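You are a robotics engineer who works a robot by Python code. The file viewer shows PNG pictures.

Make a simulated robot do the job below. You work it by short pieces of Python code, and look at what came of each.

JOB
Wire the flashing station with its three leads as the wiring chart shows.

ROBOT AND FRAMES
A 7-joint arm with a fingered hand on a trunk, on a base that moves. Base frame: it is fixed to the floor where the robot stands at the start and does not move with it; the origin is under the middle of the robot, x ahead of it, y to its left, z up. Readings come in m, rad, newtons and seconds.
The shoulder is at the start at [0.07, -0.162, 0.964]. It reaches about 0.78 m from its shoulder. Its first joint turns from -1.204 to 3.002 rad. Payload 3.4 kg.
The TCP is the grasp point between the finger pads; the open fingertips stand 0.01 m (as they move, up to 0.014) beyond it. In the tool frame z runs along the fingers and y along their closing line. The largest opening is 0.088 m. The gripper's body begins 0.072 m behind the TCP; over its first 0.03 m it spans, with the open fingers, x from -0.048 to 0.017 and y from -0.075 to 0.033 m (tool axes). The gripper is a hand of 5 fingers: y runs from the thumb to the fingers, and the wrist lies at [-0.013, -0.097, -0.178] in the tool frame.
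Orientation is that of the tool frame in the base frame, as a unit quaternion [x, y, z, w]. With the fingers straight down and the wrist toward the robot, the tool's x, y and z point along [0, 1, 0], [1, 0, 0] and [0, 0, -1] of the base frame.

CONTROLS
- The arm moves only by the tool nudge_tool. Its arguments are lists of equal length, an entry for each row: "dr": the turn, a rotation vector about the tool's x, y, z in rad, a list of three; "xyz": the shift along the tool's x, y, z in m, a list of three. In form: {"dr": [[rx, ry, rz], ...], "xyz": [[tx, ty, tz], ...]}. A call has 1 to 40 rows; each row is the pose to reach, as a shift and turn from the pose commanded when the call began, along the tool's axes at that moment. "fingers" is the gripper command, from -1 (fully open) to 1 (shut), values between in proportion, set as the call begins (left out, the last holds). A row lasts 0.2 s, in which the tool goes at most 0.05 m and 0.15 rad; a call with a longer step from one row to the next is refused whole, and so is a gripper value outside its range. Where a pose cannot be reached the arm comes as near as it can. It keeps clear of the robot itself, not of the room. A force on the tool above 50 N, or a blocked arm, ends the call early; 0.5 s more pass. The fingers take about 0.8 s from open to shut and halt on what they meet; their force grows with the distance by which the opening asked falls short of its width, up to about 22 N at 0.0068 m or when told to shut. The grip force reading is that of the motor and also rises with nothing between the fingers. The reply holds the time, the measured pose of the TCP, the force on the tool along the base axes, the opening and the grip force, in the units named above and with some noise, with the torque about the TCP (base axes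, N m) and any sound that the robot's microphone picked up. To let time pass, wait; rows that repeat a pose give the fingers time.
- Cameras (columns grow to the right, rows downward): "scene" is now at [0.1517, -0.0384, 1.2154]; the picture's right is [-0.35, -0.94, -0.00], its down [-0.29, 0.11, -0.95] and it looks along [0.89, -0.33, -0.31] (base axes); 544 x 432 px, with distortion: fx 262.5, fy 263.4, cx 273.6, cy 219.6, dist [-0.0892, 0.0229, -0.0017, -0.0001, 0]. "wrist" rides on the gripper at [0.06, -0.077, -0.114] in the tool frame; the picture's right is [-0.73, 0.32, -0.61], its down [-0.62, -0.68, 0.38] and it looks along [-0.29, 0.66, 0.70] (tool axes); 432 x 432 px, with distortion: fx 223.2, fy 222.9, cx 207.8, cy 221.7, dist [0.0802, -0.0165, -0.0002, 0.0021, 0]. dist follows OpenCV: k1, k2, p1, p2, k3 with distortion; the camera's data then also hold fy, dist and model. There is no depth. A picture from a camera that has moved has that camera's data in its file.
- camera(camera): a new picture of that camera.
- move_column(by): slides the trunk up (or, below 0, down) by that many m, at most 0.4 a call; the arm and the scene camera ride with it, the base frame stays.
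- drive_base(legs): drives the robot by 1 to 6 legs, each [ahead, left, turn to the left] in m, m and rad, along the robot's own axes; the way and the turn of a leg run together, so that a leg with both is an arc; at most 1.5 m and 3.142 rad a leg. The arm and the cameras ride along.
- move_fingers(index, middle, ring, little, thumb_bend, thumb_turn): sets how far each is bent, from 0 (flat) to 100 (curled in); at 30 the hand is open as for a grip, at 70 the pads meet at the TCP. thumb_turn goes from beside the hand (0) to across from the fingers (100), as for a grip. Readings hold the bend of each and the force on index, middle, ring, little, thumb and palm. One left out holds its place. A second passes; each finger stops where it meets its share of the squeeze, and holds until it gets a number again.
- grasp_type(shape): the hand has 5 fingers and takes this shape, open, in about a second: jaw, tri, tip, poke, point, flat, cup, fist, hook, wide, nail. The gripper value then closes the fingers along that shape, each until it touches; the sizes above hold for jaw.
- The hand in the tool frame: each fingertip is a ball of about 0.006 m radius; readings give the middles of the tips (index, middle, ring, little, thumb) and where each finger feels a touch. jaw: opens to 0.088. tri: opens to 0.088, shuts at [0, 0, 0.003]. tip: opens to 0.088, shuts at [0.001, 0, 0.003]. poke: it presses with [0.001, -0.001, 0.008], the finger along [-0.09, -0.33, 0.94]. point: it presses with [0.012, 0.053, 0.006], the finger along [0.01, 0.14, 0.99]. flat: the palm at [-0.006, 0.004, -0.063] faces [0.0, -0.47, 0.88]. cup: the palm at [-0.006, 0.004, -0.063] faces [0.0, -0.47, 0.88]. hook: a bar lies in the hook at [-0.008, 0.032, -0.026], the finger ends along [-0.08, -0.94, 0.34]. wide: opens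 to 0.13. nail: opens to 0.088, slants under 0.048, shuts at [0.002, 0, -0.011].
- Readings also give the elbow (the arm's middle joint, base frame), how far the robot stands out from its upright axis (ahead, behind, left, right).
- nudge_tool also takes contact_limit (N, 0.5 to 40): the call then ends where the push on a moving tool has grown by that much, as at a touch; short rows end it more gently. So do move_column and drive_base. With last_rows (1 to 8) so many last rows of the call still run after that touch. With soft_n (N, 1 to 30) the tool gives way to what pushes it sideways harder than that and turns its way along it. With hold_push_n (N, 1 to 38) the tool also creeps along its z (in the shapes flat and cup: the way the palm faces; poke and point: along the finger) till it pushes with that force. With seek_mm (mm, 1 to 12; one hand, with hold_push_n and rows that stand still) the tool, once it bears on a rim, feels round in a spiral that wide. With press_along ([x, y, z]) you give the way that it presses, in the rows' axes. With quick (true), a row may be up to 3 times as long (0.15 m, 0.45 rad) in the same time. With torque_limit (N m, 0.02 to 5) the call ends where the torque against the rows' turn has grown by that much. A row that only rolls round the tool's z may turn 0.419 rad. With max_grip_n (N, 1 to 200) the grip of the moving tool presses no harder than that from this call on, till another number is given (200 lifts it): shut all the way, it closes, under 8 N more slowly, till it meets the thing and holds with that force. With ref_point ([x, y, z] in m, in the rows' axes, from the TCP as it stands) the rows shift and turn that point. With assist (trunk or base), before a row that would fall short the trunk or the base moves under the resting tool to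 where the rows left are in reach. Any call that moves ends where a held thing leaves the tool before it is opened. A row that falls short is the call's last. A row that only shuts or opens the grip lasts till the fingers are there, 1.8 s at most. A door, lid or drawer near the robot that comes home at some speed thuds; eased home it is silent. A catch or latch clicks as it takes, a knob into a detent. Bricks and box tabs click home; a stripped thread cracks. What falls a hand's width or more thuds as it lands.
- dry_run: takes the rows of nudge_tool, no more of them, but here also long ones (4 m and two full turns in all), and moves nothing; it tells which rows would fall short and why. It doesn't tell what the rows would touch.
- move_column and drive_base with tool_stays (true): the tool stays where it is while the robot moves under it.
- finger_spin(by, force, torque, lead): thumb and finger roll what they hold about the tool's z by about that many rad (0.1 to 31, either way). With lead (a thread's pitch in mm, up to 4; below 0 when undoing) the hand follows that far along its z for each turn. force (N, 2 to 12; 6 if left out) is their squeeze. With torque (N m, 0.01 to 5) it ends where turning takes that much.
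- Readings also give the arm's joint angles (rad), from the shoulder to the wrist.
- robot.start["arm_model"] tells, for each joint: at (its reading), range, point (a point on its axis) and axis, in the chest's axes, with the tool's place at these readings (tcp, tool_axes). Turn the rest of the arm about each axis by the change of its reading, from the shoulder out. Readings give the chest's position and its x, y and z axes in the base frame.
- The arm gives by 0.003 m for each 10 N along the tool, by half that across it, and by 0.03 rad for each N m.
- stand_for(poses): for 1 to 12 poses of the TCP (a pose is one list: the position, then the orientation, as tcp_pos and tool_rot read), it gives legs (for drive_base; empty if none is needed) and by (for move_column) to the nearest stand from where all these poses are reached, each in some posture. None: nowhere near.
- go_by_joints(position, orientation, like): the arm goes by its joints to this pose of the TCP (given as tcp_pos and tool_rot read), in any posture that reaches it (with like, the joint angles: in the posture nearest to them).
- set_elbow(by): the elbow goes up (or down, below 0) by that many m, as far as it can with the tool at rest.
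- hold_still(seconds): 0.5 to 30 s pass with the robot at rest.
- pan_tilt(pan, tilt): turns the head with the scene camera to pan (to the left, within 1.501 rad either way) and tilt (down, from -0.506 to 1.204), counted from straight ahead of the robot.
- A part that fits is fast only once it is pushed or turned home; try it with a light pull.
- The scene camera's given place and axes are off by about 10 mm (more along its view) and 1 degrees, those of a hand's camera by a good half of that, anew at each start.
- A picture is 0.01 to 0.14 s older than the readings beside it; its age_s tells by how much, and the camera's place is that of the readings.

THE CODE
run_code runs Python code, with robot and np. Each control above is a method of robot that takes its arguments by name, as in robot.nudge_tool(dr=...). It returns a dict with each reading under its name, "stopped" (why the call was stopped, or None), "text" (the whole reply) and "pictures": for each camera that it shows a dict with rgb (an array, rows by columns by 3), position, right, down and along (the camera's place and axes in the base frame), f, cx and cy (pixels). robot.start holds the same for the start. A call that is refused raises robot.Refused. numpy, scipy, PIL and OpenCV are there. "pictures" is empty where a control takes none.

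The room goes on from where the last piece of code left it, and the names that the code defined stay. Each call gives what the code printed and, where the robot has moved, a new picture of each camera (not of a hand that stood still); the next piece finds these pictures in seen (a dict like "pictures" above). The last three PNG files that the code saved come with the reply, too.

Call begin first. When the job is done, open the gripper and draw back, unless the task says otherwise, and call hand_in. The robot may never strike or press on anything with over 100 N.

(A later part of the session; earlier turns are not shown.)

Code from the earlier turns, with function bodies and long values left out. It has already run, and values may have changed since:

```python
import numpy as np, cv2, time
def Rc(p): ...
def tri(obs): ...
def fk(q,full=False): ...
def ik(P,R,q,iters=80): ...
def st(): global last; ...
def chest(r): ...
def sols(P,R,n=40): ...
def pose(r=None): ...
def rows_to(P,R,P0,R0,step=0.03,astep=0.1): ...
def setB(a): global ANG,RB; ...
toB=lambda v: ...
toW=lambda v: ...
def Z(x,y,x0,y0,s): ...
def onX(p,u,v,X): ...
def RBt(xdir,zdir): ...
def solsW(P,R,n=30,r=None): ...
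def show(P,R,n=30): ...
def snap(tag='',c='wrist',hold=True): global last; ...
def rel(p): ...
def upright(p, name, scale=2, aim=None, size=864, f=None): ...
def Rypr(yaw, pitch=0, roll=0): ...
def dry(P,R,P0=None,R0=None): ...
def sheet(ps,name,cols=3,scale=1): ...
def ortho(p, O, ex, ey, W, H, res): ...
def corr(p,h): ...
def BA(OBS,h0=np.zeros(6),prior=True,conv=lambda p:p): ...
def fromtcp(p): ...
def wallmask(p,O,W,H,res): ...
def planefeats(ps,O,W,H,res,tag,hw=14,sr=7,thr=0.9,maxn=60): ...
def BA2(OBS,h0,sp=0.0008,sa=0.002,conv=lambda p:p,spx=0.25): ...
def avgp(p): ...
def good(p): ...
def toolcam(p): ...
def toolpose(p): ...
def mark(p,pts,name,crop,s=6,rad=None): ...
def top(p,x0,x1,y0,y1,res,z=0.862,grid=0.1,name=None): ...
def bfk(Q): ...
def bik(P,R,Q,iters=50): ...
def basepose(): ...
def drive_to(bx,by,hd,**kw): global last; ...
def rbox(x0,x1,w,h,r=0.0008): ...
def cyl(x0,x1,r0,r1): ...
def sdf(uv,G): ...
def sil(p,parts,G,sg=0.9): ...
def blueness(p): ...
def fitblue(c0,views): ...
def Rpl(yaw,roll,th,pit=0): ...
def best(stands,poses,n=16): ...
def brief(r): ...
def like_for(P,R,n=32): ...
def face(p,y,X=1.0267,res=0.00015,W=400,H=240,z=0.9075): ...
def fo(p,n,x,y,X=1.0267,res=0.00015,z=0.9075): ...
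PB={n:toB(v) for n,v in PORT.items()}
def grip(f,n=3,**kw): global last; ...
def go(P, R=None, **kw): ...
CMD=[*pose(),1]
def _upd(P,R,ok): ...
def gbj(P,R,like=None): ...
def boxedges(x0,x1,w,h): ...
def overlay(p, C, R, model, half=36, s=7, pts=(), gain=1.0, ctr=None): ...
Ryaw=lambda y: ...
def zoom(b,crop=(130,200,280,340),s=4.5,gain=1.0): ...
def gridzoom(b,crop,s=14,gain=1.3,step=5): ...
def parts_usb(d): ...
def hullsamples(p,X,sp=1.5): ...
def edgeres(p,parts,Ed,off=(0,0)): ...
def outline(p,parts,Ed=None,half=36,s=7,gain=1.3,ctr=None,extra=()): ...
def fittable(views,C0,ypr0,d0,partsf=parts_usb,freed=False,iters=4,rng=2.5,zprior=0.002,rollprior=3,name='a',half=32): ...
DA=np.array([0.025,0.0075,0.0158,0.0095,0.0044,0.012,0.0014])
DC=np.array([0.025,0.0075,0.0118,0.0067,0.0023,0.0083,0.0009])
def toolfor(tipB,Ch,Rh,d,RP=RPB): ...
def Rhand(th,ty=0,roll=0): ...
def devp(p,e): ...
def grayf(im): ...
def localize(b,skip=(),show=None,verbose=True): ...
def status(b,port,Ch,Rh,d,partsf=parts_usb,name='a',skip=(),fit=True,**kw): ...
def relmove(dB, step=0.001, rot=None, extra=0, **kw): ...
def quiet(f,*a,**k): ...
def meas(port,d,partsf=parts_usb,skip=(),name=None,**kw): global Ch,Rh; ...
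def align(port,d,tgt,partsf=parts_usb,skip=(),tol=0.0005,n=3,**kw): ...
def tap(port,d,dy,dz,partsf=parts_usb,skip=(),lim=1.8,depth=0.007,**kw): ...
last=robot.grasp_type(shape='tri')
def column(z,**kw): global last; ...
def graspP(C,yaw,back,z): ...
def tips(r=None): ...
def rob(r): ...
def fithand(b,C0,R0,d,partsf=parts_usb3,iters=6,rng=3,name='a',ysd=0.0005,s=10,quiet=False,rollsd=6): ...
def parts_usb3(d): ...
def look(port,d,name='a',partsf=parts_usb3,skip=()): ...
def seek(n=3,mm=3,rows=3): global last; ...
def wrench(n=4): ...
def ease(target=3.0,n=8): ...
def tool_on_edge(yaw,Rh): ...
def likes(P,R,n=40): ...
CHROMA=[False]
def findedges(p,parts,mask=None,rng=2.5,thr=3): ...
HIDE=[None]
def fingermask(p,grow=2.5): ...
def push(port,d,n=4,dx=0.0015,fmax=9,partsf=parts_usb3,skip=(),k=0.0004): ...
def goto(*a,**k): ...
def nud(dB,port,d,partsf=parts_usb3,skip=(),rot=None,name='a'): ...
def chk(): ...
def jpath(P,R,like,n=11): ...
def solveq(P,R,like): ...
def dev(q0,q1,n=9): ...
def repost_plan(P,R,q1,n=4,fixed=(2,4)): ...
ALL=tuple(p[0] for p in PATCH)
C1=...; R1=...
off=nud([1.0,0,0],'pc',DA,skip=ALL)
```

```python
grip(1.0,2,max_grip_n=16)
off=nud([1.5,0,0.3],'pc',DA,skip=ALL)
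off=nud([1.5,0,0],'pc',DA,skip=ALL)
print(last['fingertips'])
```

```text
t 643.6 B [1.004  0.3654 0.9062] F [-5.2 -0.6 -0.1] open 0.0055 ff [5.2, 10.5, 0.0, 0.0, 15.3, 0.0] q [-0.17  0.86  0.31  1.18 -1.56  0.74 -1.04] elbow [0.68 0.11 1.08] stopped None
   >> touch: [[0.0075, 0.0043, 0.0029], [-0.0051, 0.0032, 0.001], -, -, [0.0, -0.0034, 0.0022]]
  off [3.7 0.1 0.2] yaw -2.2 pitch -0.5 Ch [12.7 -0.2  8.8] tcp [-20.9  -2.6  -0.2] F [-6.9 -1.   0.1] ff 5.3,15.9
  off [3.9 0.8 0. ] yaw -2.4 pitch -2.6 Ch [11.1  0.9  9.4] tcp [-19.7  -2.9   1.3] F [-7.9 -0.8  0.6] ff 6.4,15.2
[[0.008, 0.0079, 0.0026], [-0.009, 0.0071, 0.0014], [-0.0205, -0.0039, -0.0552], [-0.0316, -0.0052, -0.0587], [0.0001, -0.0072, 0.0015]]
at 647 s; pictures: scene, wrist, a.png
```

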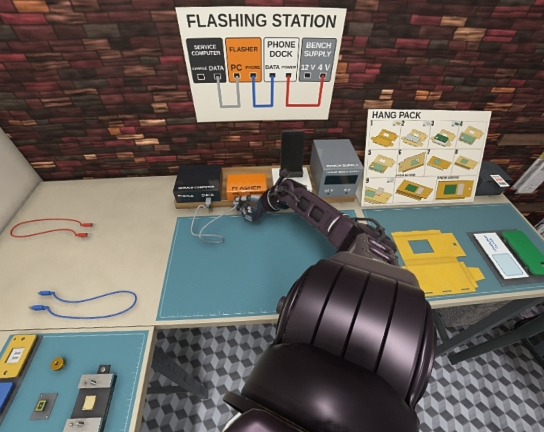

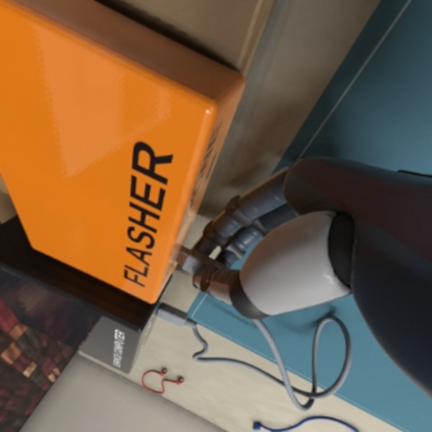

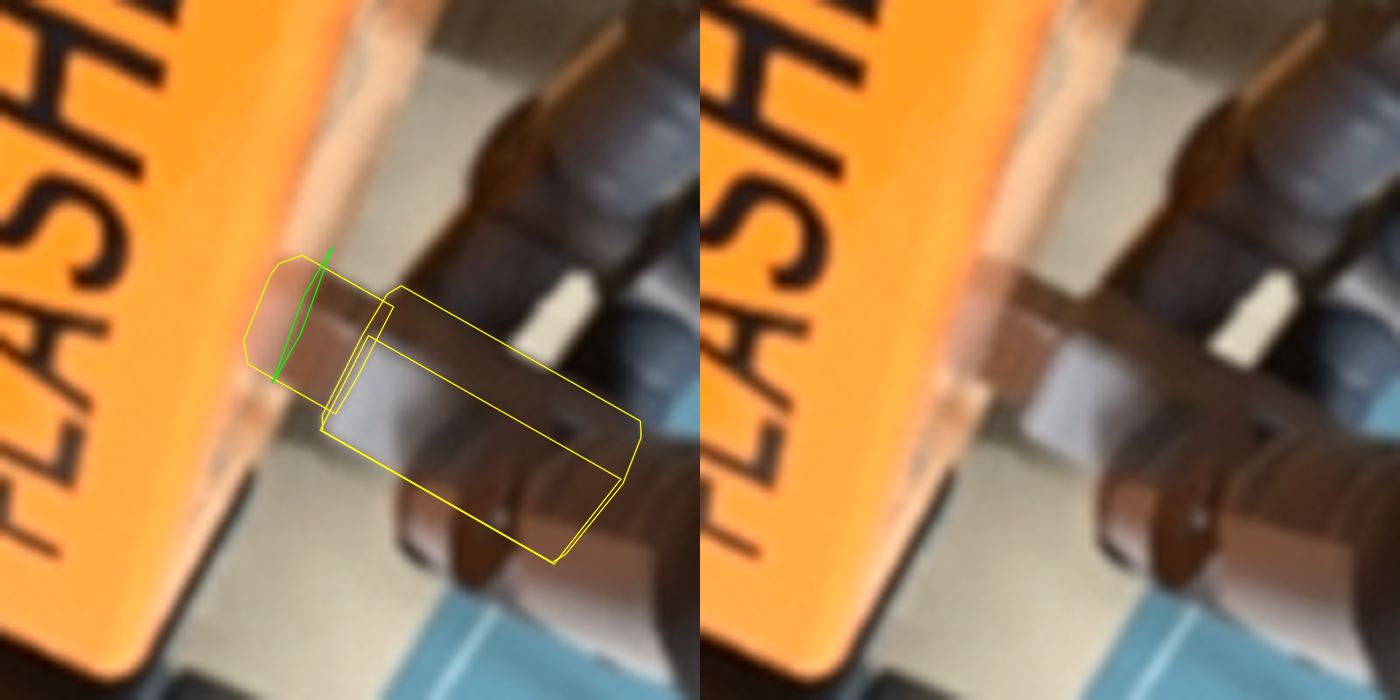

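```python
grip(1.0,2,max_grip_n=20)
def pushon(port,n,dx=0.0012,fmax=15,dy=0,dz=0):
    for k in range(n):
        r=goto(CMD[0]+toW([dx,dy,dz]),CMD[1],step=0.0006,extra=1,quiet=True); txt=r['text']
        st(); txt+=last['text']; F=toB(last['mean force'])
        print(np.round((toB(pose()[0])-PB[port])*1000,1),'F',np.round(F,1),last['finger forces'],'thumb',np.round(np.array(last['fingertips'][4])*1000,1),'open',last['opening'])
        if 'heard' in txt: print('HEARD',[l for l in txt.split('\n') if 'heard' in l]); return True
        if -F[0]>fmax or max(abs(F[1]),abs(F[2]))>5: break
    return False
pushon('pc',4)
b=snap('x'); sheet([zoom(b,(130,200,250,320),7,1.5)],'a',1)
```

```text
t 647.7 B [1.0074 0.3648 0.9083] F [-7.5 -0.6  0.2] open 0.0056 ff [8.0, 9.8, 0.1, 0.0, 18.4, 0.1] q [-0.16  0.86  0.31  1.17 -1.55  0.74 -1.05] elbow [0.69 0.11 1.08] stopped None
   >> touch: [[0.0079, 0.0044, 0.0031], [-0.0097, 0.0032, 0.002], -, -, [-0.0008, -0.0045, 0.0015]]
[-20.6  -1.3   1.9] F [-7.9 -1.3  1.1] [7.9, 9.9, 0.0, 0.1, 18.8, 0.0] thumb [-1.4 -6.8  2.3] open 0.006
[-19.4  -2.    0.9] F [-7.8 -1.8  1.4] [8.4, 11.0, 0.0, 0.1, 20.0, 0.0] thumb [-2.2 -6.9  0.9] open 0.0063
[-18.3  -1.3  -0.2] F [-9.1 -2.3  0.9] [8.1, 11.4, 0.0, 0.0, 20.7, 0.0] thumb [-2.2 -6.9  0.9] open 0.0064
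[-18.9  -1.3   0.1] F [-10.7  -1.7  -0.2] [8.2, 11.3, 0.0, 0.1, 20.6, 0.0] thumb [-2.2 -6.9  0.9] open 0.0059
at 654 s; pictures: scene, wrist, a.png
```

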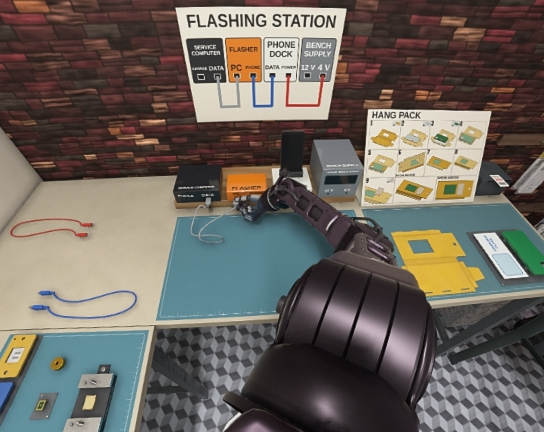

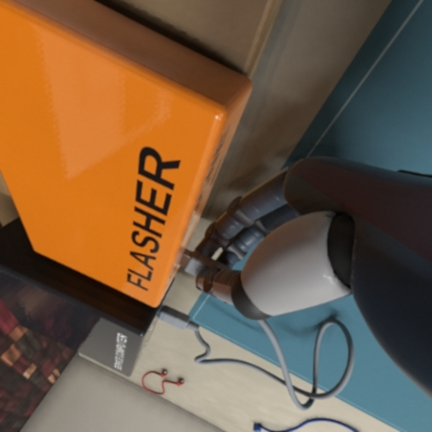

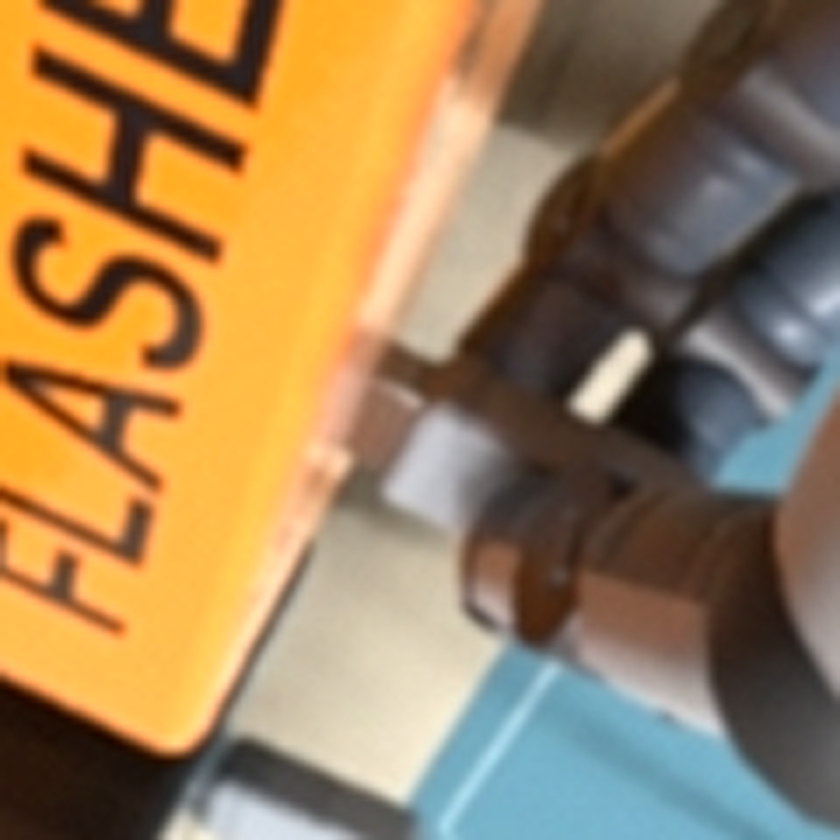

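```python
pushon('pc',4,dy=-0.0002)
b=snap('x'); sheet([zoom(b,(130,200,250,320),7,1.5)],'a',1)
```

```text
[-18.5  -1.6   0.1] F [-11.5  -0.8   0.6] [8.3, 11.4, 0.0, 0.0, 20.7, 0.0] thumb [-2.2 -6.9  0.9] open 0.0059
   >> heard: snap
[-15.   -0.5   0.2] F [-9.7 -1.3  0.7] [8.3, 10.9, 0.0, 0.0, 19.8, 0.1] thumb [-0.9 -6.3  1.9] open 0.006
HEARD ['heard: snaptime_s: 656.8']
at 657 s; pictures: scene, wrist, a.png
```

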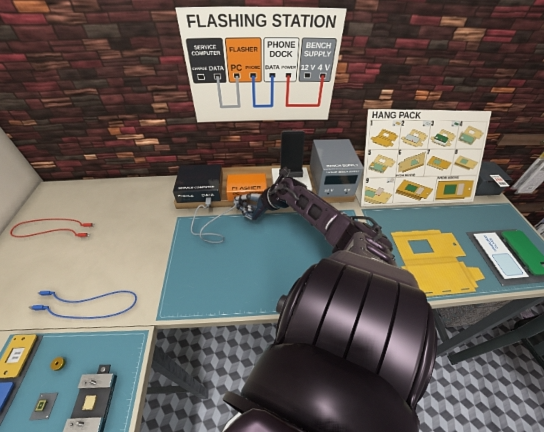

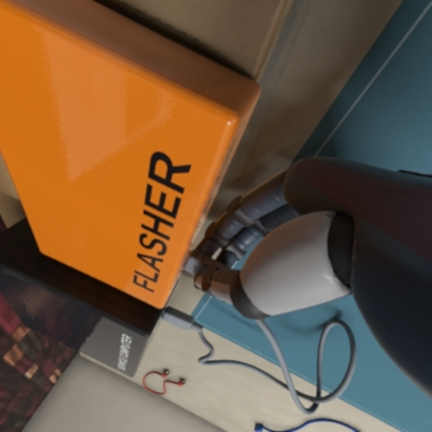

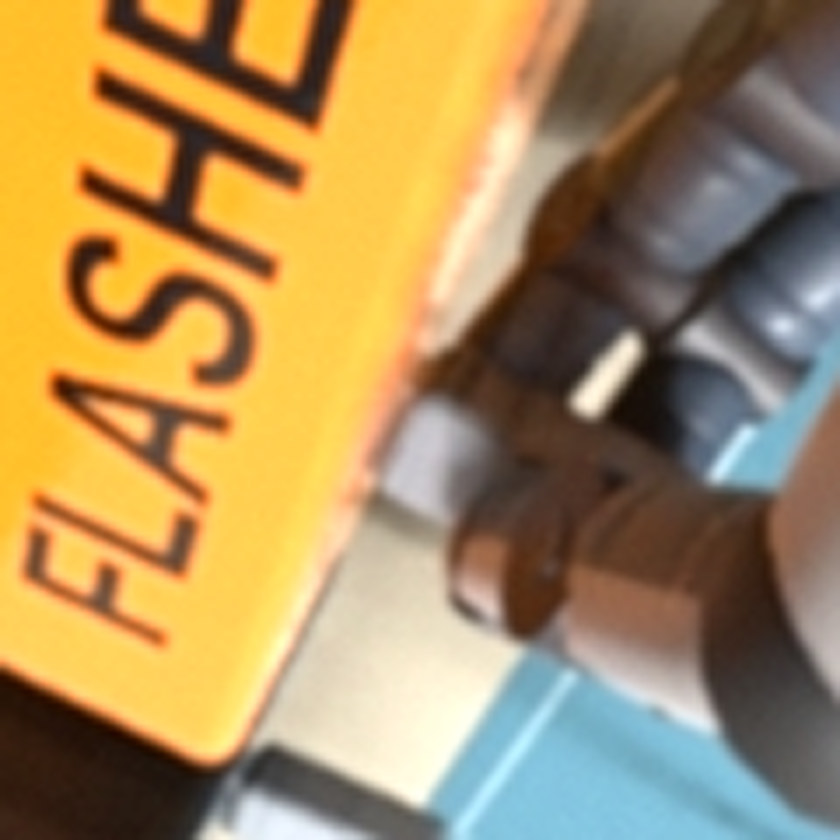

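```python
pushon('pc',2,dx=0.0007,fmax=13)
ease(0.8)
grip(0.55,5,max_grip_n=200)
def backout(dist=0.04):
    zt=toB(CMD[1][:,2]); d=-zt.copy(); d[2]=0; d/=np.linalg.norm(d)
    relmove(d*0.015,step=0.003,contact_limit=4); relmove(d*(dist-0.015),step=0.005,contact_limit=4)
backout(0.04)
relmove([-0.012,-0.015,0.005],step=0.01,contact_limit=5)
b=snap('seatedpc'); sheet([zoom(b,(100,190,260,350),6,1.2)],'a',1)
```

```text
[-13.9  -2.1  -0.5] F [-11.1  -1.5   1.1] [7.6, 11.3, 0.0, 0.0, 20.6, 0.1] thumb [-0.9 -6.3  1.9] open 0.006
[-13.6  -2.1  -0.6] F [-11.   -1.3   2. ] [7.8, 11.9, 0.1, 0.0, 21.3, 0.0] thumb [-0.9 -6.3  1.9] open 0.006
t 665.2 B [1.0105 0.3635 0.9078] F [-0.7 -1.8  0.4] open 0.0048 ff [8.1, 11.2, 0.0, 0.0, 19.0, 0.1] q [-0.15  0.87  0.3   1.15 -1.55  0.74 -1.06] elbow [0.69 0.12 1.08] stopped None
   >> touch: [[0.0054, 0.0049, 0.0022], [-0.0067, 0.0035, 0.0028], -, -, [-0.0009, -0.0031, 0.0018]]
t 667.1 B [1.0108 0.3653 0.9075] F [-0.2 -1.   0. ] open 0.0199 ff [0.1, 0.0, 0.0, 0.0, 0.1, 0.0] q [-0.14  0.87  0.3   1.15 -1.55  0.75 -1.06] elbow [0.69 0.12 1.08] stopped None
t 668.5 B [1.0053 0.3515 0.9065] F [-0.3  0.6  0.2] open 0.0199 ff [0.0, 0.0, 0.1, 0.1, 0.0, 0.0] q [-0.21  0.87  0.35  1.18 -1.52  0.75 -1.08] elbow [0.68 0.1  1.08] stopped None
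t 670.0 B [0.9946 0.3291 0.9074] F [ 0.4 -0.6  0.8] open 0.0199 ff [0.1, 0.0, 0.0, 0.0, 0.1, 0.1] q [-0.32  0.86  0.42  1.23 -1.49  0.75 -1.11] elbow [0.67 0.09 1.08] stopped None
t 671.2 B [0.9833 0.3122 0.9123] F [ 0.1  0.3 -0.4] open 0.0199 ff [0.0, 0.0, 0.1, 0.1, 0.0, 0.0] q [-0.42  0.84  0.49  1.3  -1.47  0.75 -1.1 ] elbow [0.66 0.07 1.09] stopped None
at 672 s; pictures: scene, wrist, a.png
```

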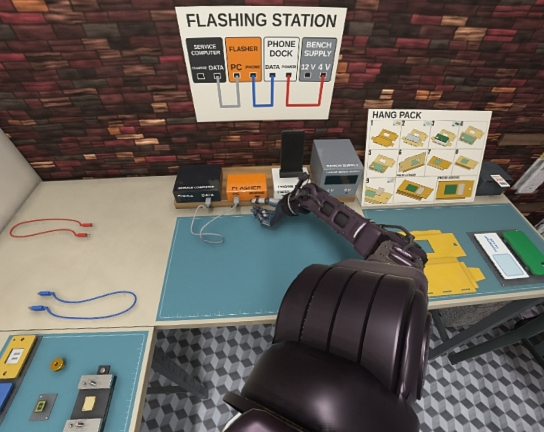

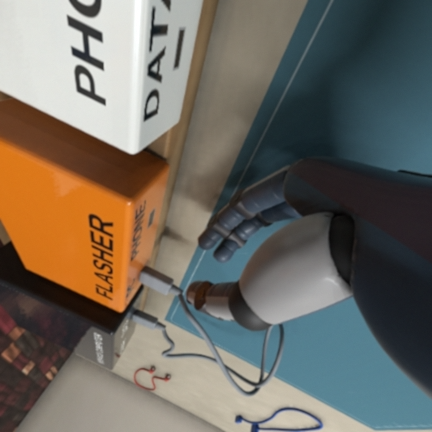

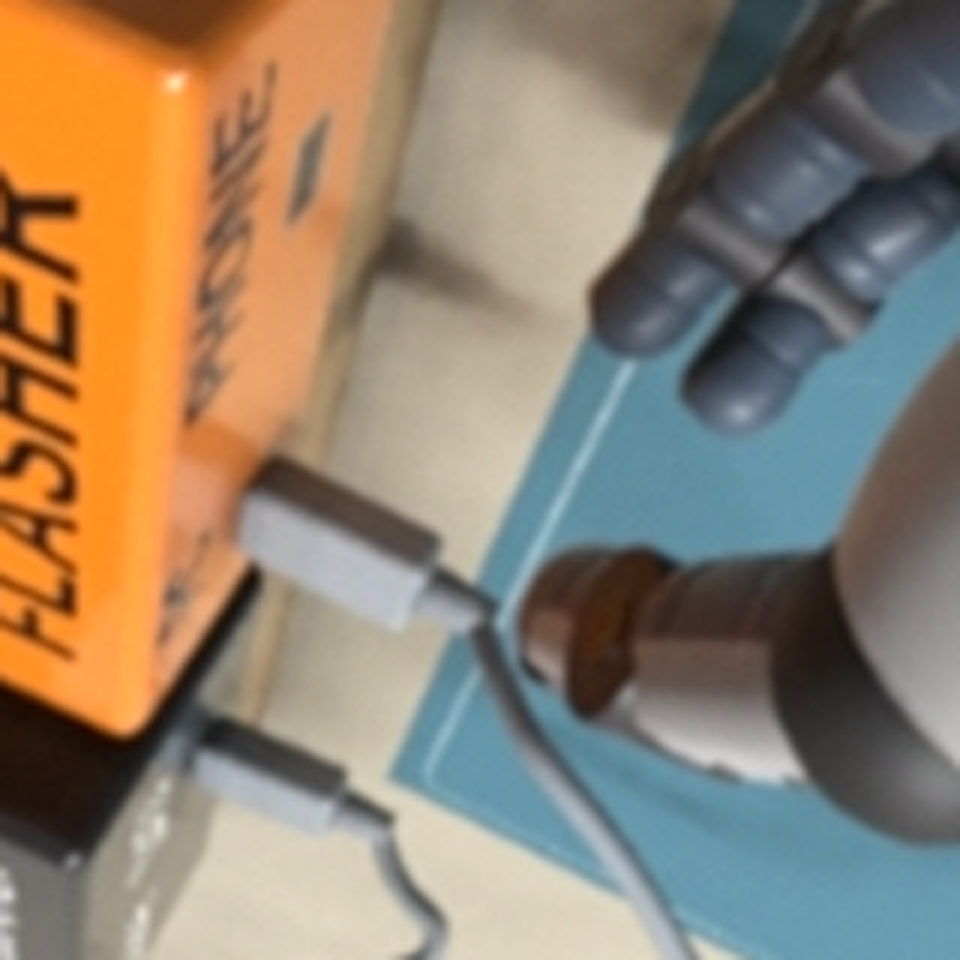

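```python
relmove([-0.05,-0.01,0.02],step=0.02)
relmove([-0.04,0,0.08],step=0.03)
CA=np.array([0.7072,0.8665,0.868]); yA=90
Pg=graspP(CA,yA,0.0152,0.872); Rg=Rpl(yA,-7,27)
Ch=np.array([0.012,0.0003,0.0106]); Rh=Rhand(26,1,5)
Pi,Ri=toolfor(PB['ph']+[-0.02,0,0],Ch,Rh,DA)
poses=[(Pg,Rg),(Pg+[0,0,0.07],Rg),(np.array([0.72,0.65,0.93]),Rpl(70,15,27)),(np.array([0.74,0.45,0.93]),Rpl(45,45,27)),(np.array([0.80,0.3,0.93]),Rpl(15,75,27)),(Pi,Ri)]
stands=[(bx,0.27,h,cz) for bx in (0.2,0.31,) for h in (70,85,100,115) for cz in (1.15,1.27)]
M,Q=best(stands,poses,24)
for s,m in zip(stands,M): print(s,np.round(m,2))
s=snap('sc','scene'); sheet([zoom(s,(230,140,360,250),8,1.5)],'a',1)
```

```text
t 672.9 B [0.9325 0.3035 0.9336] F [ 0.4 -0.1  0.7] open 0.0199 ff [0.0, 0.0, 0.1, 0.1, 0.0, 0.1] q [-0.68  0.79  0.62  1.6  -1.56  0.68 -0.91] elbow [0.62 0.03 1.1 ] stopped None
t 674.0 B [0.8917 0.3022 1.0128] F [0.6 0.1 0.6] open 0.0199 ff [0.0, 0.0, 0.1, 0.0, 0.0, 0.0] q [-0.87  0.73  0.88  1.97 -1.71  0.82 -0.59] elbow [ 0.59 -0.    1.12] stopped None
(0.2, 0.27, 70, 1.15) [0.45 0.36 0.26 0.43 0.41 0.28]
(0.2, 0.27, 70, 1.27) [-1.    0.3   0.35  0.59  0.76 -1.  ]
(0.2, 0.27, 85, 1.15) [ 0.38  0.29  0.52  0.3   0.43 -1.  ]
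(0.2, 0.27, 85, 1.27) [ 0.37  0.43  0.36  0.59  0.27 -1.  ]
(0.2, 0.27, 100, 1.15) [ 0.35  0.32  0.52  0.3   0.06 -1.  ]
(0.2, 0.27, 100, 1.27) [ 0.39  0.35  0.45  0.61  0.18 -1.  ]
(0.2, 0.27, 115, 1.15) [ 0.53  0.61  0.58  0.25 -1.   -1.  ]
(0.2, 0.27, 115, 1.27) [ 0.54  0.65  0.61  0.33  0.12 -1.  ]
(0.31, 0.27, 70, 1.15) [0.24 0.21 0.11 0.   0.26 0.63]
(0.31, 0.27, 70, 1.27) [0.36 0.29 0.18 0.19 0.49 0.54]
(0.31, 0.27, 85, 1.15) [ 0.24  0.15 -1.   -1.    0.35  0.28]
(0.31, 0.27, 85, 1.27) [0.34 0.22 0.11 0.19 0.22 0.4 ]
(0.31, 0.27, 100, 1.15) [0.1  0.28 0.2  0.06 0.05 0.17]
(0.31, 0.27, 100, 1.27) [0.42 0.17 0.38 0.25 0.2  0.13]
(0.31, 0.27, 115, 1.15) [0.44 0.43 0.19 0.19 0.03 0.04]
(0.31, 0.27, 115, 1.27) [ 0.26  0.18  0.37  0.13  0.13 -1.  ]
at 674 s; pictures: scene, wrist, a.png
```

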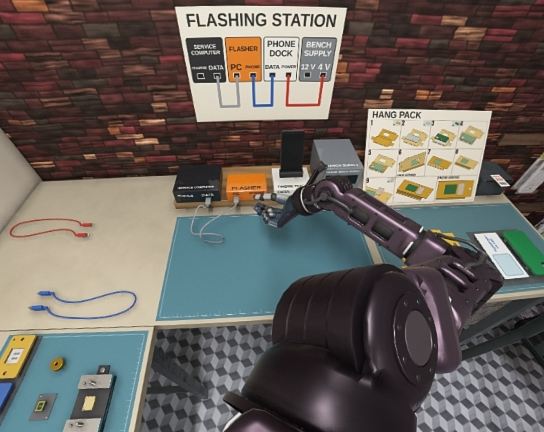

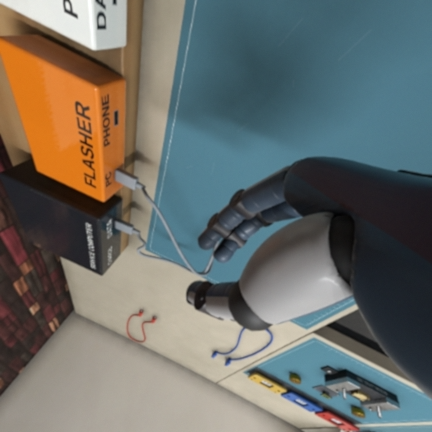

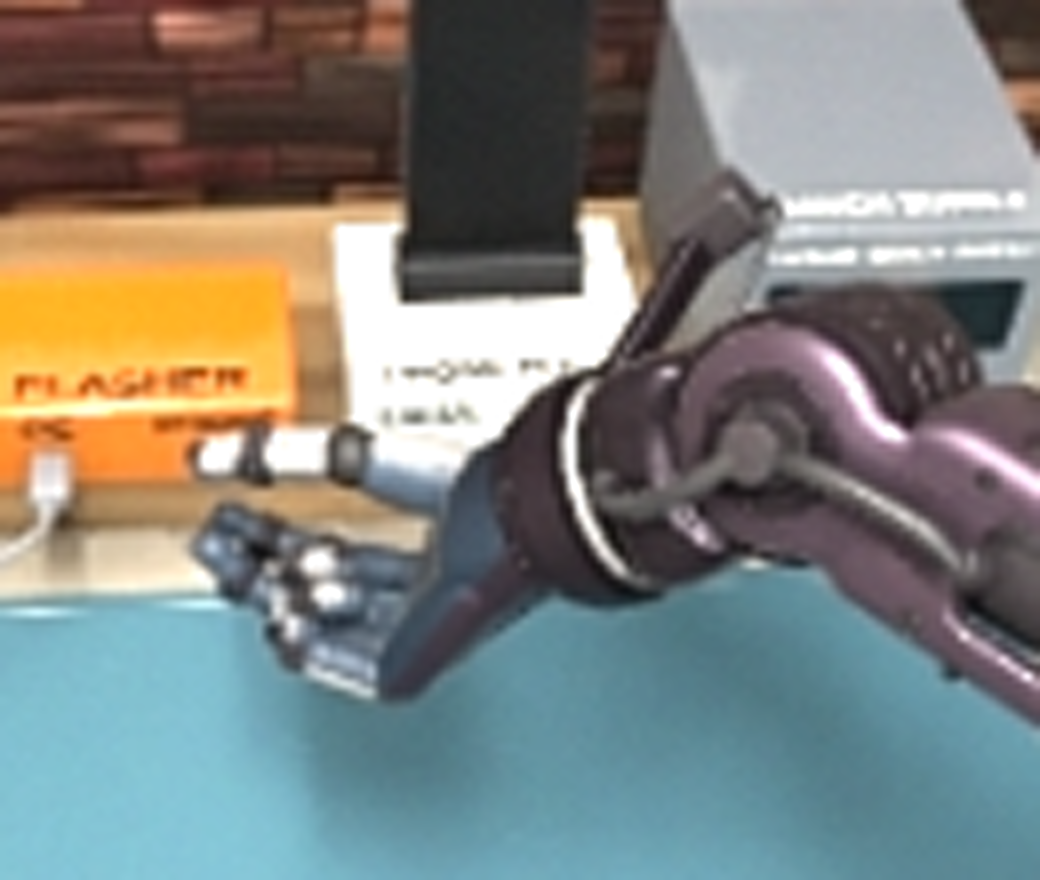

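```python
drive_to(0.22,0.265,105); CMD[:]=[*pose(),1]
L=likes(Pg,Rg,80); print(); L=likes(Pg+[0,-0.03,0.11],Rg,80)
r=robot.pan_tilt(pan=-0.55,tilt=0.8)
```

```text
t 677.6 B [0.5879 0.7131 1.0139] F [0.6 0.1 0.1] open 0.0199 ff [0.0, 0.1, 0.0, 0.0, 0.0, 0.0] q [-0.87  0.73  0.88  1.97 -1.71  0.82 -0.6 ] elbow [0.61 0.29 1.12] stopped None
base [  0.217   0.264 105.082] [0.349, 0.261, 0.261, 0.567] [0.3424, 0.0383, 1.2751]
0.67 [ 0.59  0.27  1.09  1.05 -0.74 -0.72  1.06] elbow [0.41 0.57 1.04]
0.51 [ 0.65  0.24  1.2   1.05  2.35  0.68 -2.16] elbow [0.4  0.58 1.05]
0.48 [ 0.34  0.48  0.57  1.05 -0.44 -0.93  1.47] elbow [0.48 0.52 1.03]
0.47 [ 0.65  1.14 -1.21  1.05  0.4  -0.95  2.5 ] elbow [0.59 0.54 1.16]
0.38 [ 0.26  0.93 -0.3   1.05  0.08 -1.03  2.11] elbow [0.57 0.51 1.1 ]

0.52 [ 0.9   0.12  1.38  1.53 -0.72 -0.89  0.43] elbow [0.35 0.62 1.09]
0.39 [ 0.77  0.15  1.23  1.53  2.47  0.99 -2.57] elbow [0.37 0.6  1.06]
0.29 [ 1.4   1.47 -1.94  1.53 -2.58  1.12 -0.6 ] elbow [0.64 0.51 1.25]
0.27 [ 1.1   1.48 -1.61  1.53  0.55 -1.14  2.51] elbow [0.64 0.5  1.25]
0.25 [ 0.77  1.47 -1.24  1.53 -2.61  1.16 -0.67] elbow [0.64 0.5  1.24]
at 679 s; pictures: scene, wrist
```

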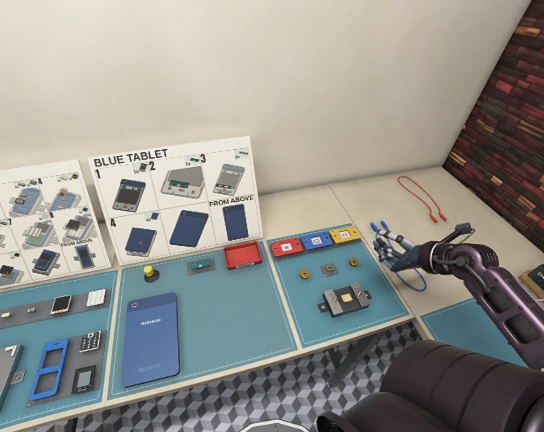

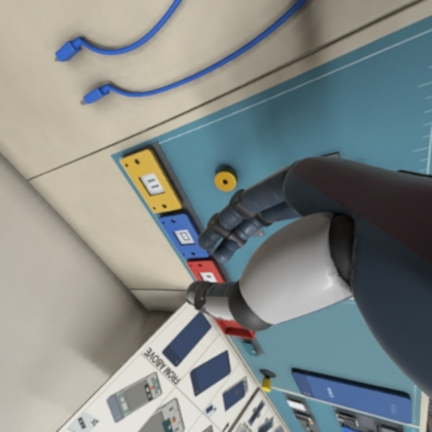

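```python
r=robot.pan_tilt(pan=-0.95,tilt=0.8)
Pa=np.array([0.70,0.80,1.0]); q1=solveq(Pa,Rg,[0.85,0.15,1.3,1.55,-0.72,-0.89,0.5]); 
jpath(Pa,Rg,q1)
```

```text
end q [ 0.84  0.09  1.31  1.67 -0.67 -1.02  0.41]
[0.587 0.713 1.014] turn 98 elbow [0.61 0.29 1.12] wrist [0.62 0.59 1.08]
[0.615 0.752 1.09 ] turn 122 elbow [0.59 0.3  1.09] wrist [0.63 0.61 1.11]
[0.657 0.762 1.161] turn 147 elbow [0.57 0.32 1.06] wrist [0.65 0.62 1.13]
[0.709 0.747 1.212] turn 174 elbow [0.55 0.35 1.03] wrist [0.66 0.62 1.15]
[0.761 0.718 1.233] turn 160 elbow [0.52 0.38 1.01] wrist [0.68 0.62 1.16]
[0.805 0.685 1.222] turn 133 elbow [0.5  0.42 1.  ] wrist [0.69 0.62 1.16]
[0.833 0.664 1.183] turn 106 elbow [0.47 0.46 1.  ] wrist [0.69 0.62 1.15]
[0.838 0.663 1.126] turn 79 elbow [0.44 0.5  1.  ] wrist [0.69 0.64 1.13]
[0.817 0.688 1.066] turn 52 elbow [0.41 0.54 1.02] wrist [0.68 0.66 1.11]
[0.77  0.736 1.02 ] turn 26 elbow [0.38 0.58 1.04] wrist [0.66 0.69 1.1 ]
[0.7 0.8 1. ] turn 0 elbow [0.35 0.61 1.08] wrist [0.62 0.73 1.1 ]
at 680 s; pictures: scene, wrist
```

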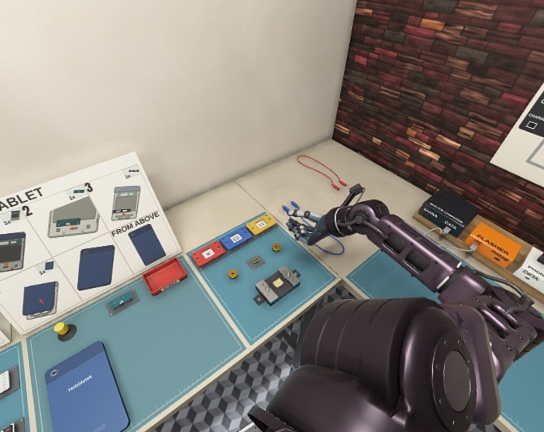

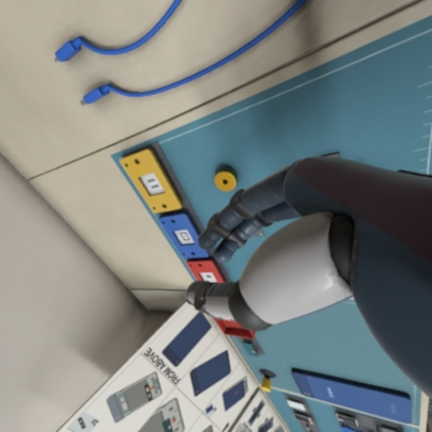

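```python
try:
    gbj(toW(Pa),Rg,[float(x) for x in q1])
except robot.Refused as e: print(e)
print(dry(toW(Pg),Rg))
```

```text
t 684.0 B [0.6991 0.7993 1.0012] F [-0.2  0.1 -0.3] open 0.0198 ff [0.0, 0.1, 0.1, 0.0, 0.0, 0.0] q [ 0.84  0.09  1.31  1.68 -0.66 -1.02  0.4 ] elbow [0.35 0.61 1.07] stopped None
every row is in reach
fingertips at the last pose, as now bent (base frame): [[1.118, 0.117, 0.873], [1.109, 0.107, 0.867], [1.066, 0.1, 0.901], [1.058, 0.092, 0.902], [1.09, 0.135, 0.866]]
at 684 s; pictures: scene, wrist
```

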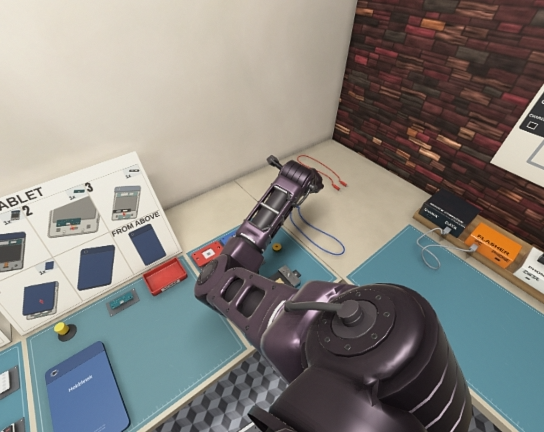

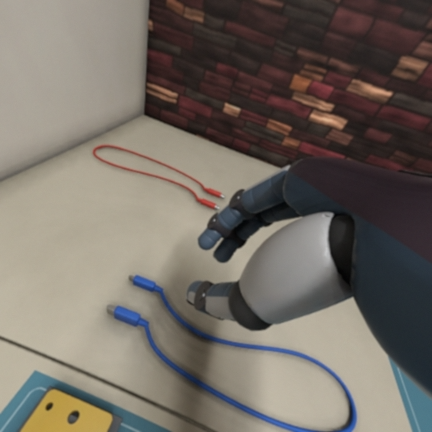

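```python
go(Pg+[0.01,-0.02,0.07],Rg,step=0.025)
grip(0.52)
v1=snap('A1'); 
go(Pg+[0.02,-0.015,0.04],Rg,step=0.015,contact_limit=3)
v2=snap('A2')
CHROMA[0]=False
C,ypr,_=fittable([v1,v2],CA,(yA,0,0),DA,rng=5,rollprior=15)
CS,yprS,_=fittable([v1],np.array([0.7475,0.870,0.866]),(90,0,0),DC,rng=4,rollprior=15,name='b')
```

```text
t 685.0 B [0.7168 0.8313 0.9401] F [0.5 0.2 0.3] open 0.0198 ff [0.0, 0.1, 0.0, 0.0, 0.0, 0.1] q [ 0.8   0.16  1.36  1.37 -0.71 -0.8   0.56] elbow [0.37 0.61 1.07] stopped None
t 685.8 B [0.716  0.8292 0.9425] F [-0.2  0.  -0.1] open 0.0208 ff [0.0, 0.0, 0.0, 0.0, 0.0, 0.0] q [ 0.8   0.16  1.36  1.37 -0.71 -0.81  0.56] elbow [0.37 0.61 1.07] stopped None
t 688.1 B [0.7273 0.8379 0.9113] F [-0.2 -0.1 -0.2] open 0.0208 ff [0.0, 0.0, 0.1, 0.1, 0.1, 0.0] q [ 0.78  0.21  1.39  1.23 -0.73 -0.71  0.62] elbow [0.39 0.61 1.07] stopped None
C [0.7076 0.8669 0.868 ] ypr [90.8171  0.0623  0.1079] dims [25.0004  7.4994 15.7998  9.4991  4.4007 12.0002  1.4008] off [ 1.6  0.  -1.   0. ]
C [0.7481 0.8688 0.8666] ypr [90.2987  0.225   0.1641] dims [25.0001  7.4999 11.8     6.7     2.3001  8.3     0.9   ] off [ 0.  -0.1]
at 689 s; pictures: scene, wrist, a.png, b.png
```

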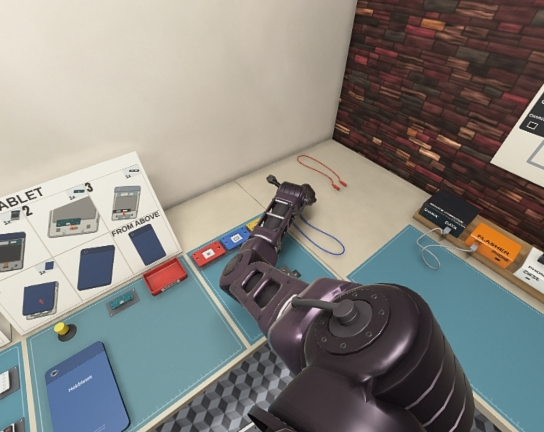

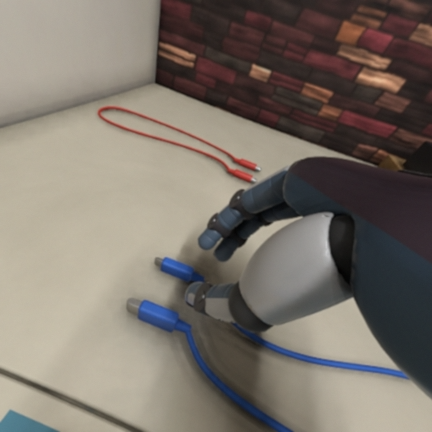

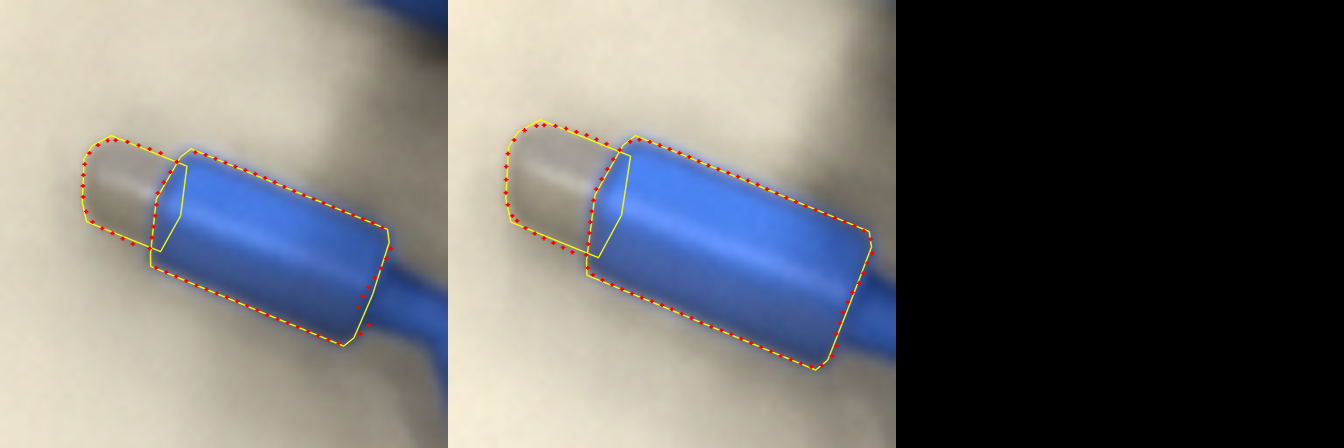

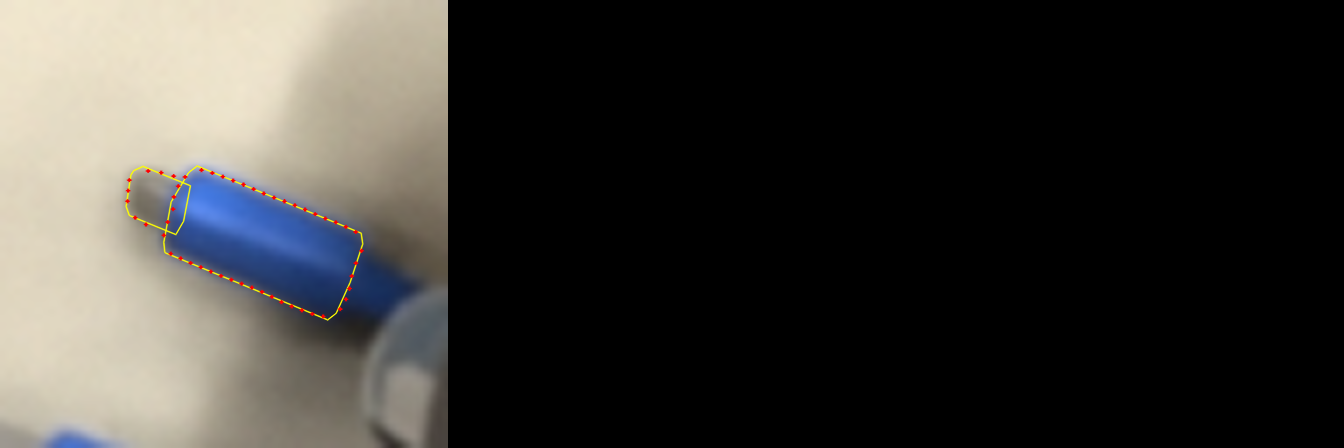

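```python
CA,yA=C.copy(),ypr[0]; y_=np.radians(yA); left=np.array([-np.sin(y_),np.cos(y_),0])
Pg=graspP(CA,yA,0.0152,0.8725)+left*0.0005; Rg=Rpl(yA,-7,29)
go(Pg+[0,0,0.025],Rg,step=0.01,contact_limit=3,extra=1)
v3=snap('A3'); C,ypr,_=fittable([v3],CA,(yA,0,0),DA,rng=2.5,rollprior=3,zprior=0.0003)
e=toB(pose()[0])-Pg; print(e)
Pg=graspP(C,yA,0.0152,0.8725)+left*0.0005
grip(0.58,3)
go(Pg+[0,0,0.005],Rg,step=0.004,contact_limit=2)
go(Pg+[0,0,-0.002],Rg,step=0.0008,contact_limit=1.5,extra=1)
st(); print(toB(pose()[0])-Pg)
b=snap('A4'); sheet([zoom(b,(150,210,260,320),8,1.3)],'b',1)
```

```text
t 690.5 B [0.708  0.8519 0.8979] F [ 0.5 -0.6  0.6] open 0.0208 ff [0.1, 0.0, 0.0, 0.1, 0.0, 0.1] q [ 0.78  0.18  1.39  1.19 -0.73 -0.64  0.66] elbow [0.38 0.6  1.07] stopped None
C [0.7071 0.8663 0.868 ] ypr [91.9819 -0.569  -0.5563] dims [25.      7.4995 15.7997  9.4998  4.4005 12.0003  1.4003] off [-0.   0.1]
[0.0007 0.0001 0.0252]
t 691.8 B [0.708  0.8517 0.8978] F [0.2 0.1 0.2] open 0.0177 ff [0.0, 0.1, 0.0, 0.0, 0.1, 0.1] q [ 0.78  0.18  1.39  1.19 -0.73 -0.64  0.66] elbow [0.38 0.6  1.07] stopped None
t 693.5 B [0.7059 0.8514 0.8766] F [ 0.5 -0.5  0.1] open 0.0181 ff [0.0, 0.0, 0.0, 0.0, 0.0, 0.0] q [ 0.75  0.19  1.41  1.11 -0.76 -0.58  0.71] elbow [0.39 0.6  1.06] stopped None
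t 696.2 B [0.7072 0.8507 0.874 ] F [ 1.  -0.6  0.6] open 0.0195 ff [0.1, 0.2, 0.1, 0.0, 0.6, 0.0] q [ 0.75  0.2   1.41  1.1  -0.76 -0.56  0.72] elbow [0.38 0.6  1.06] stopped stopped in row 10: the force on the tool changed by as much as was asked; the commanded pose now lies on the row's line, as far along as the tool got
   >> touch: [-, -, -, -, [-0.004, -0.0169, 0.0082]]
   >> stopped in row 10: the force on the tool changed by as much as was asked; the commanded pose now lies on the row's line, as far along as the tool got
[ 0.0006 -0.0007  0.0006]
at 697 s; pictures: scene, wrist, a.png, b.png
```

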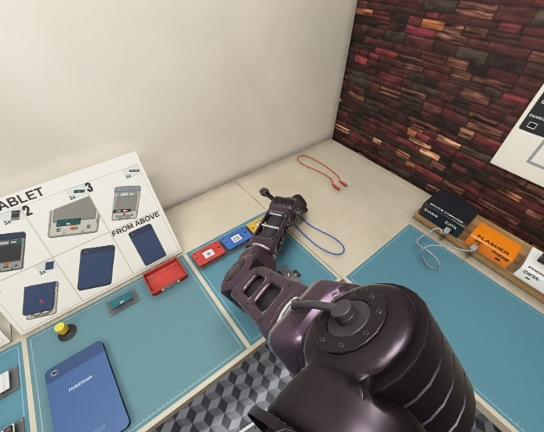

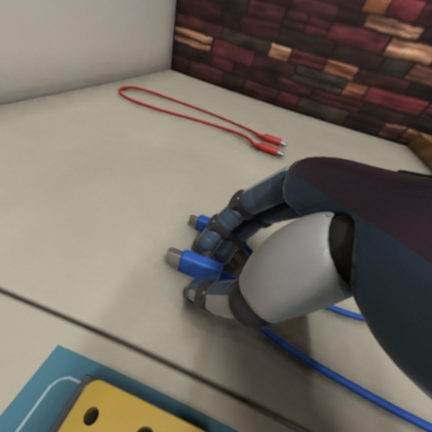

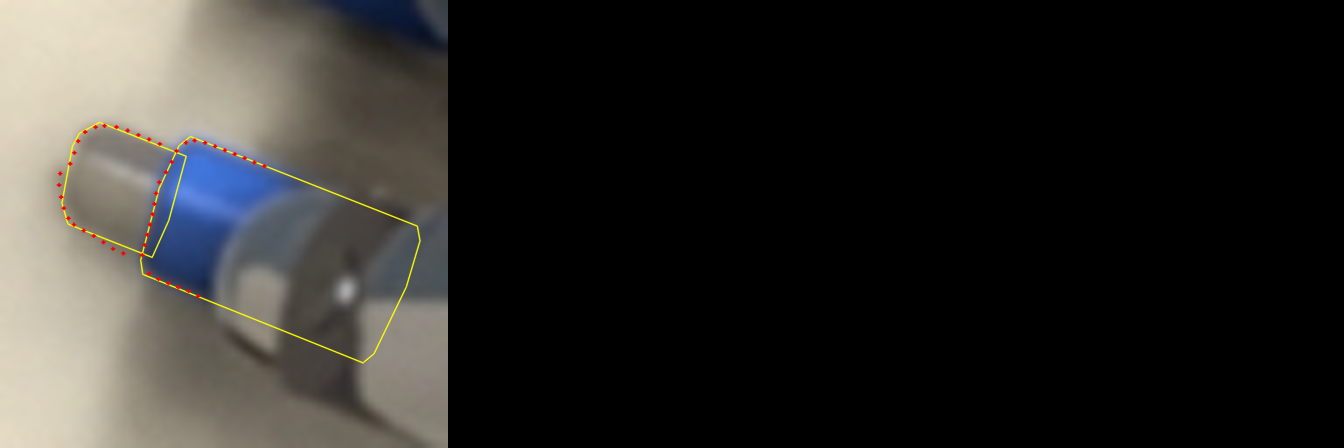

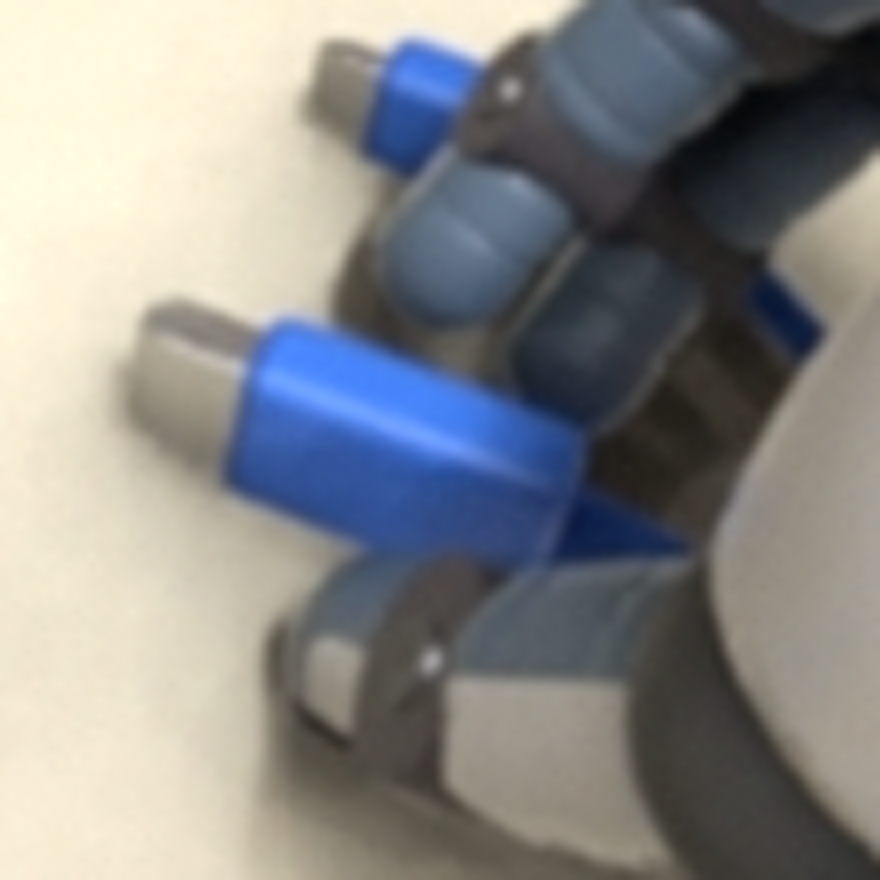

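```python
grip(0.72,3); tips()
relmove([0,0,-0.001],step=0.0005,extra=1); 
grip(1.0,5,max_grip_n=8); tips()
grip(1.0,3,max_grip_n=12); tips()
relmove([0,0,0.015],step=0.003,extra=1); tips()
b=snap('A6')
Ch,Rh=fithand(b,np.array([0.011,0.001,0.011]),Rhand(28,0,0),DA,parts_usb)
```

```text
t 698.8 B [0.7074 0.8505 0.8726] F [0.1 0.  0.3] open 0.0121 ff [0.3, 0.4, 0.1, 0.1, 0.5, 0.0] q [ 0.75  0.2   1.41  1.1  -0.76 -0.56  0.72] elbow [0.38 0.6  1.06] stopped None
   >> touch: [-, [-0.008, 0.0047, 0.002], -, -, [-0.0001, -0.0017, 0.0021]]
   tips [[0.0069, 0.0117, 0.0034], [-0.0078, 0.0113, 0.0021], [-0.0005, -0.0075, 0.0008]] gf 1.2
t 699.7 B [0.7074 0.8505 0.8726] F [-0.3  0.2  0.6] open 0.0121 ff [0.1, 0.7, 0.1, 0.1, 0.1, 0.0] q [ 0.75  0.2   1.41  1.1  -0.76 -0.56  0.72] elbow [0.38 0.6  1.06] stopped stopped in row 2: the held thing left the tool; the commanded pose is now the measured one
   >> touch: [-, [-0.0119, 0.01, 0.0104], -, -, -]
   >> stopped in row 2: the held thing left the tool; the commanded pose is now the measured one
t 702.0 B [0.7072 0.8507 0.873 ] F [ 0.5 -0.   1.6] open 0.0044 ff [3.4, 4.0, 0.0, 0.0, 5.2, 0.0] q [ 0.75  0.2   1.41  1.09 -0.76 -0.56  0.72] elbow [0.38 0.6  1.06] stopped None
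   >> touch: [[0.0076, 0.0028, 0.0033], [-0.0091, 0.005, 0.0057], -, -, [0.0005, -0.0048, 0.0022]]
   tips [[0.0078, 0.0069, 0.0028], [-0.0063, 0.0092, 0.0031], [0.0005, -0.0091, 0.002]] gf 6.2
t 703.0 B [0.7066 0.8507 0.8741] F [ 0.5 -0.1  2.2] open 0.0032 ff [6.9, 6.3, 0.0, 0.0, 10.9, 0.0] q [ 0.75  0.2   1.41  1.09 -0.76 -0.56  0.72] elbow [0.38 0.6  1.06] stopped None
   >> touch: [[0.0074, 0.0032, 0.003], [-0.0077, 0.004, 0.0053], -, -, [0.0003, -0.005, 0.0034]]
   tips [[0.008, 0.0066, 0.004], [-0.0063, 0.0092, 0.0031], [0.0005, -0.0091, 0.002]] gf 12.3
t 704.6 B [0.7075 0.8513 0.8865] F [ 0.2  0.6 -0.8] open 0.0036 ff [4.9, 3.2, 0.0, 0.1, 8.0, 0.1] q [ 0.76  0.18  1.4   1.15 -0.74 -0.61  0.69] elbow [0.38 0.6  1.06] stopped None
   >> touch: [[0.0066, 0.0031, 0.0028], [-0.0084, 0.0035, 0.0029], -, -, [0.0002, -0.0052, 0.0027]]
   tips [[0.0067, 0.007, 0.0022], [-0.0089, 0.0078, 0.0031], [0.0005, -0.0091, 0.002]] gf 8.3
C [ 0.0123 -0.0013  0.0137] tip [ 0.0205 -0.0016  0.0185] theta 30.1 toward +y -1.9 roll 2.4 pinch in plug [-0.0164  0.0001  0.0033] sd [0.3 0.4 0.7 1.1 1.1 0.8] rms 0.23
at 705 s; pictures: scene, wrist, a.png
```

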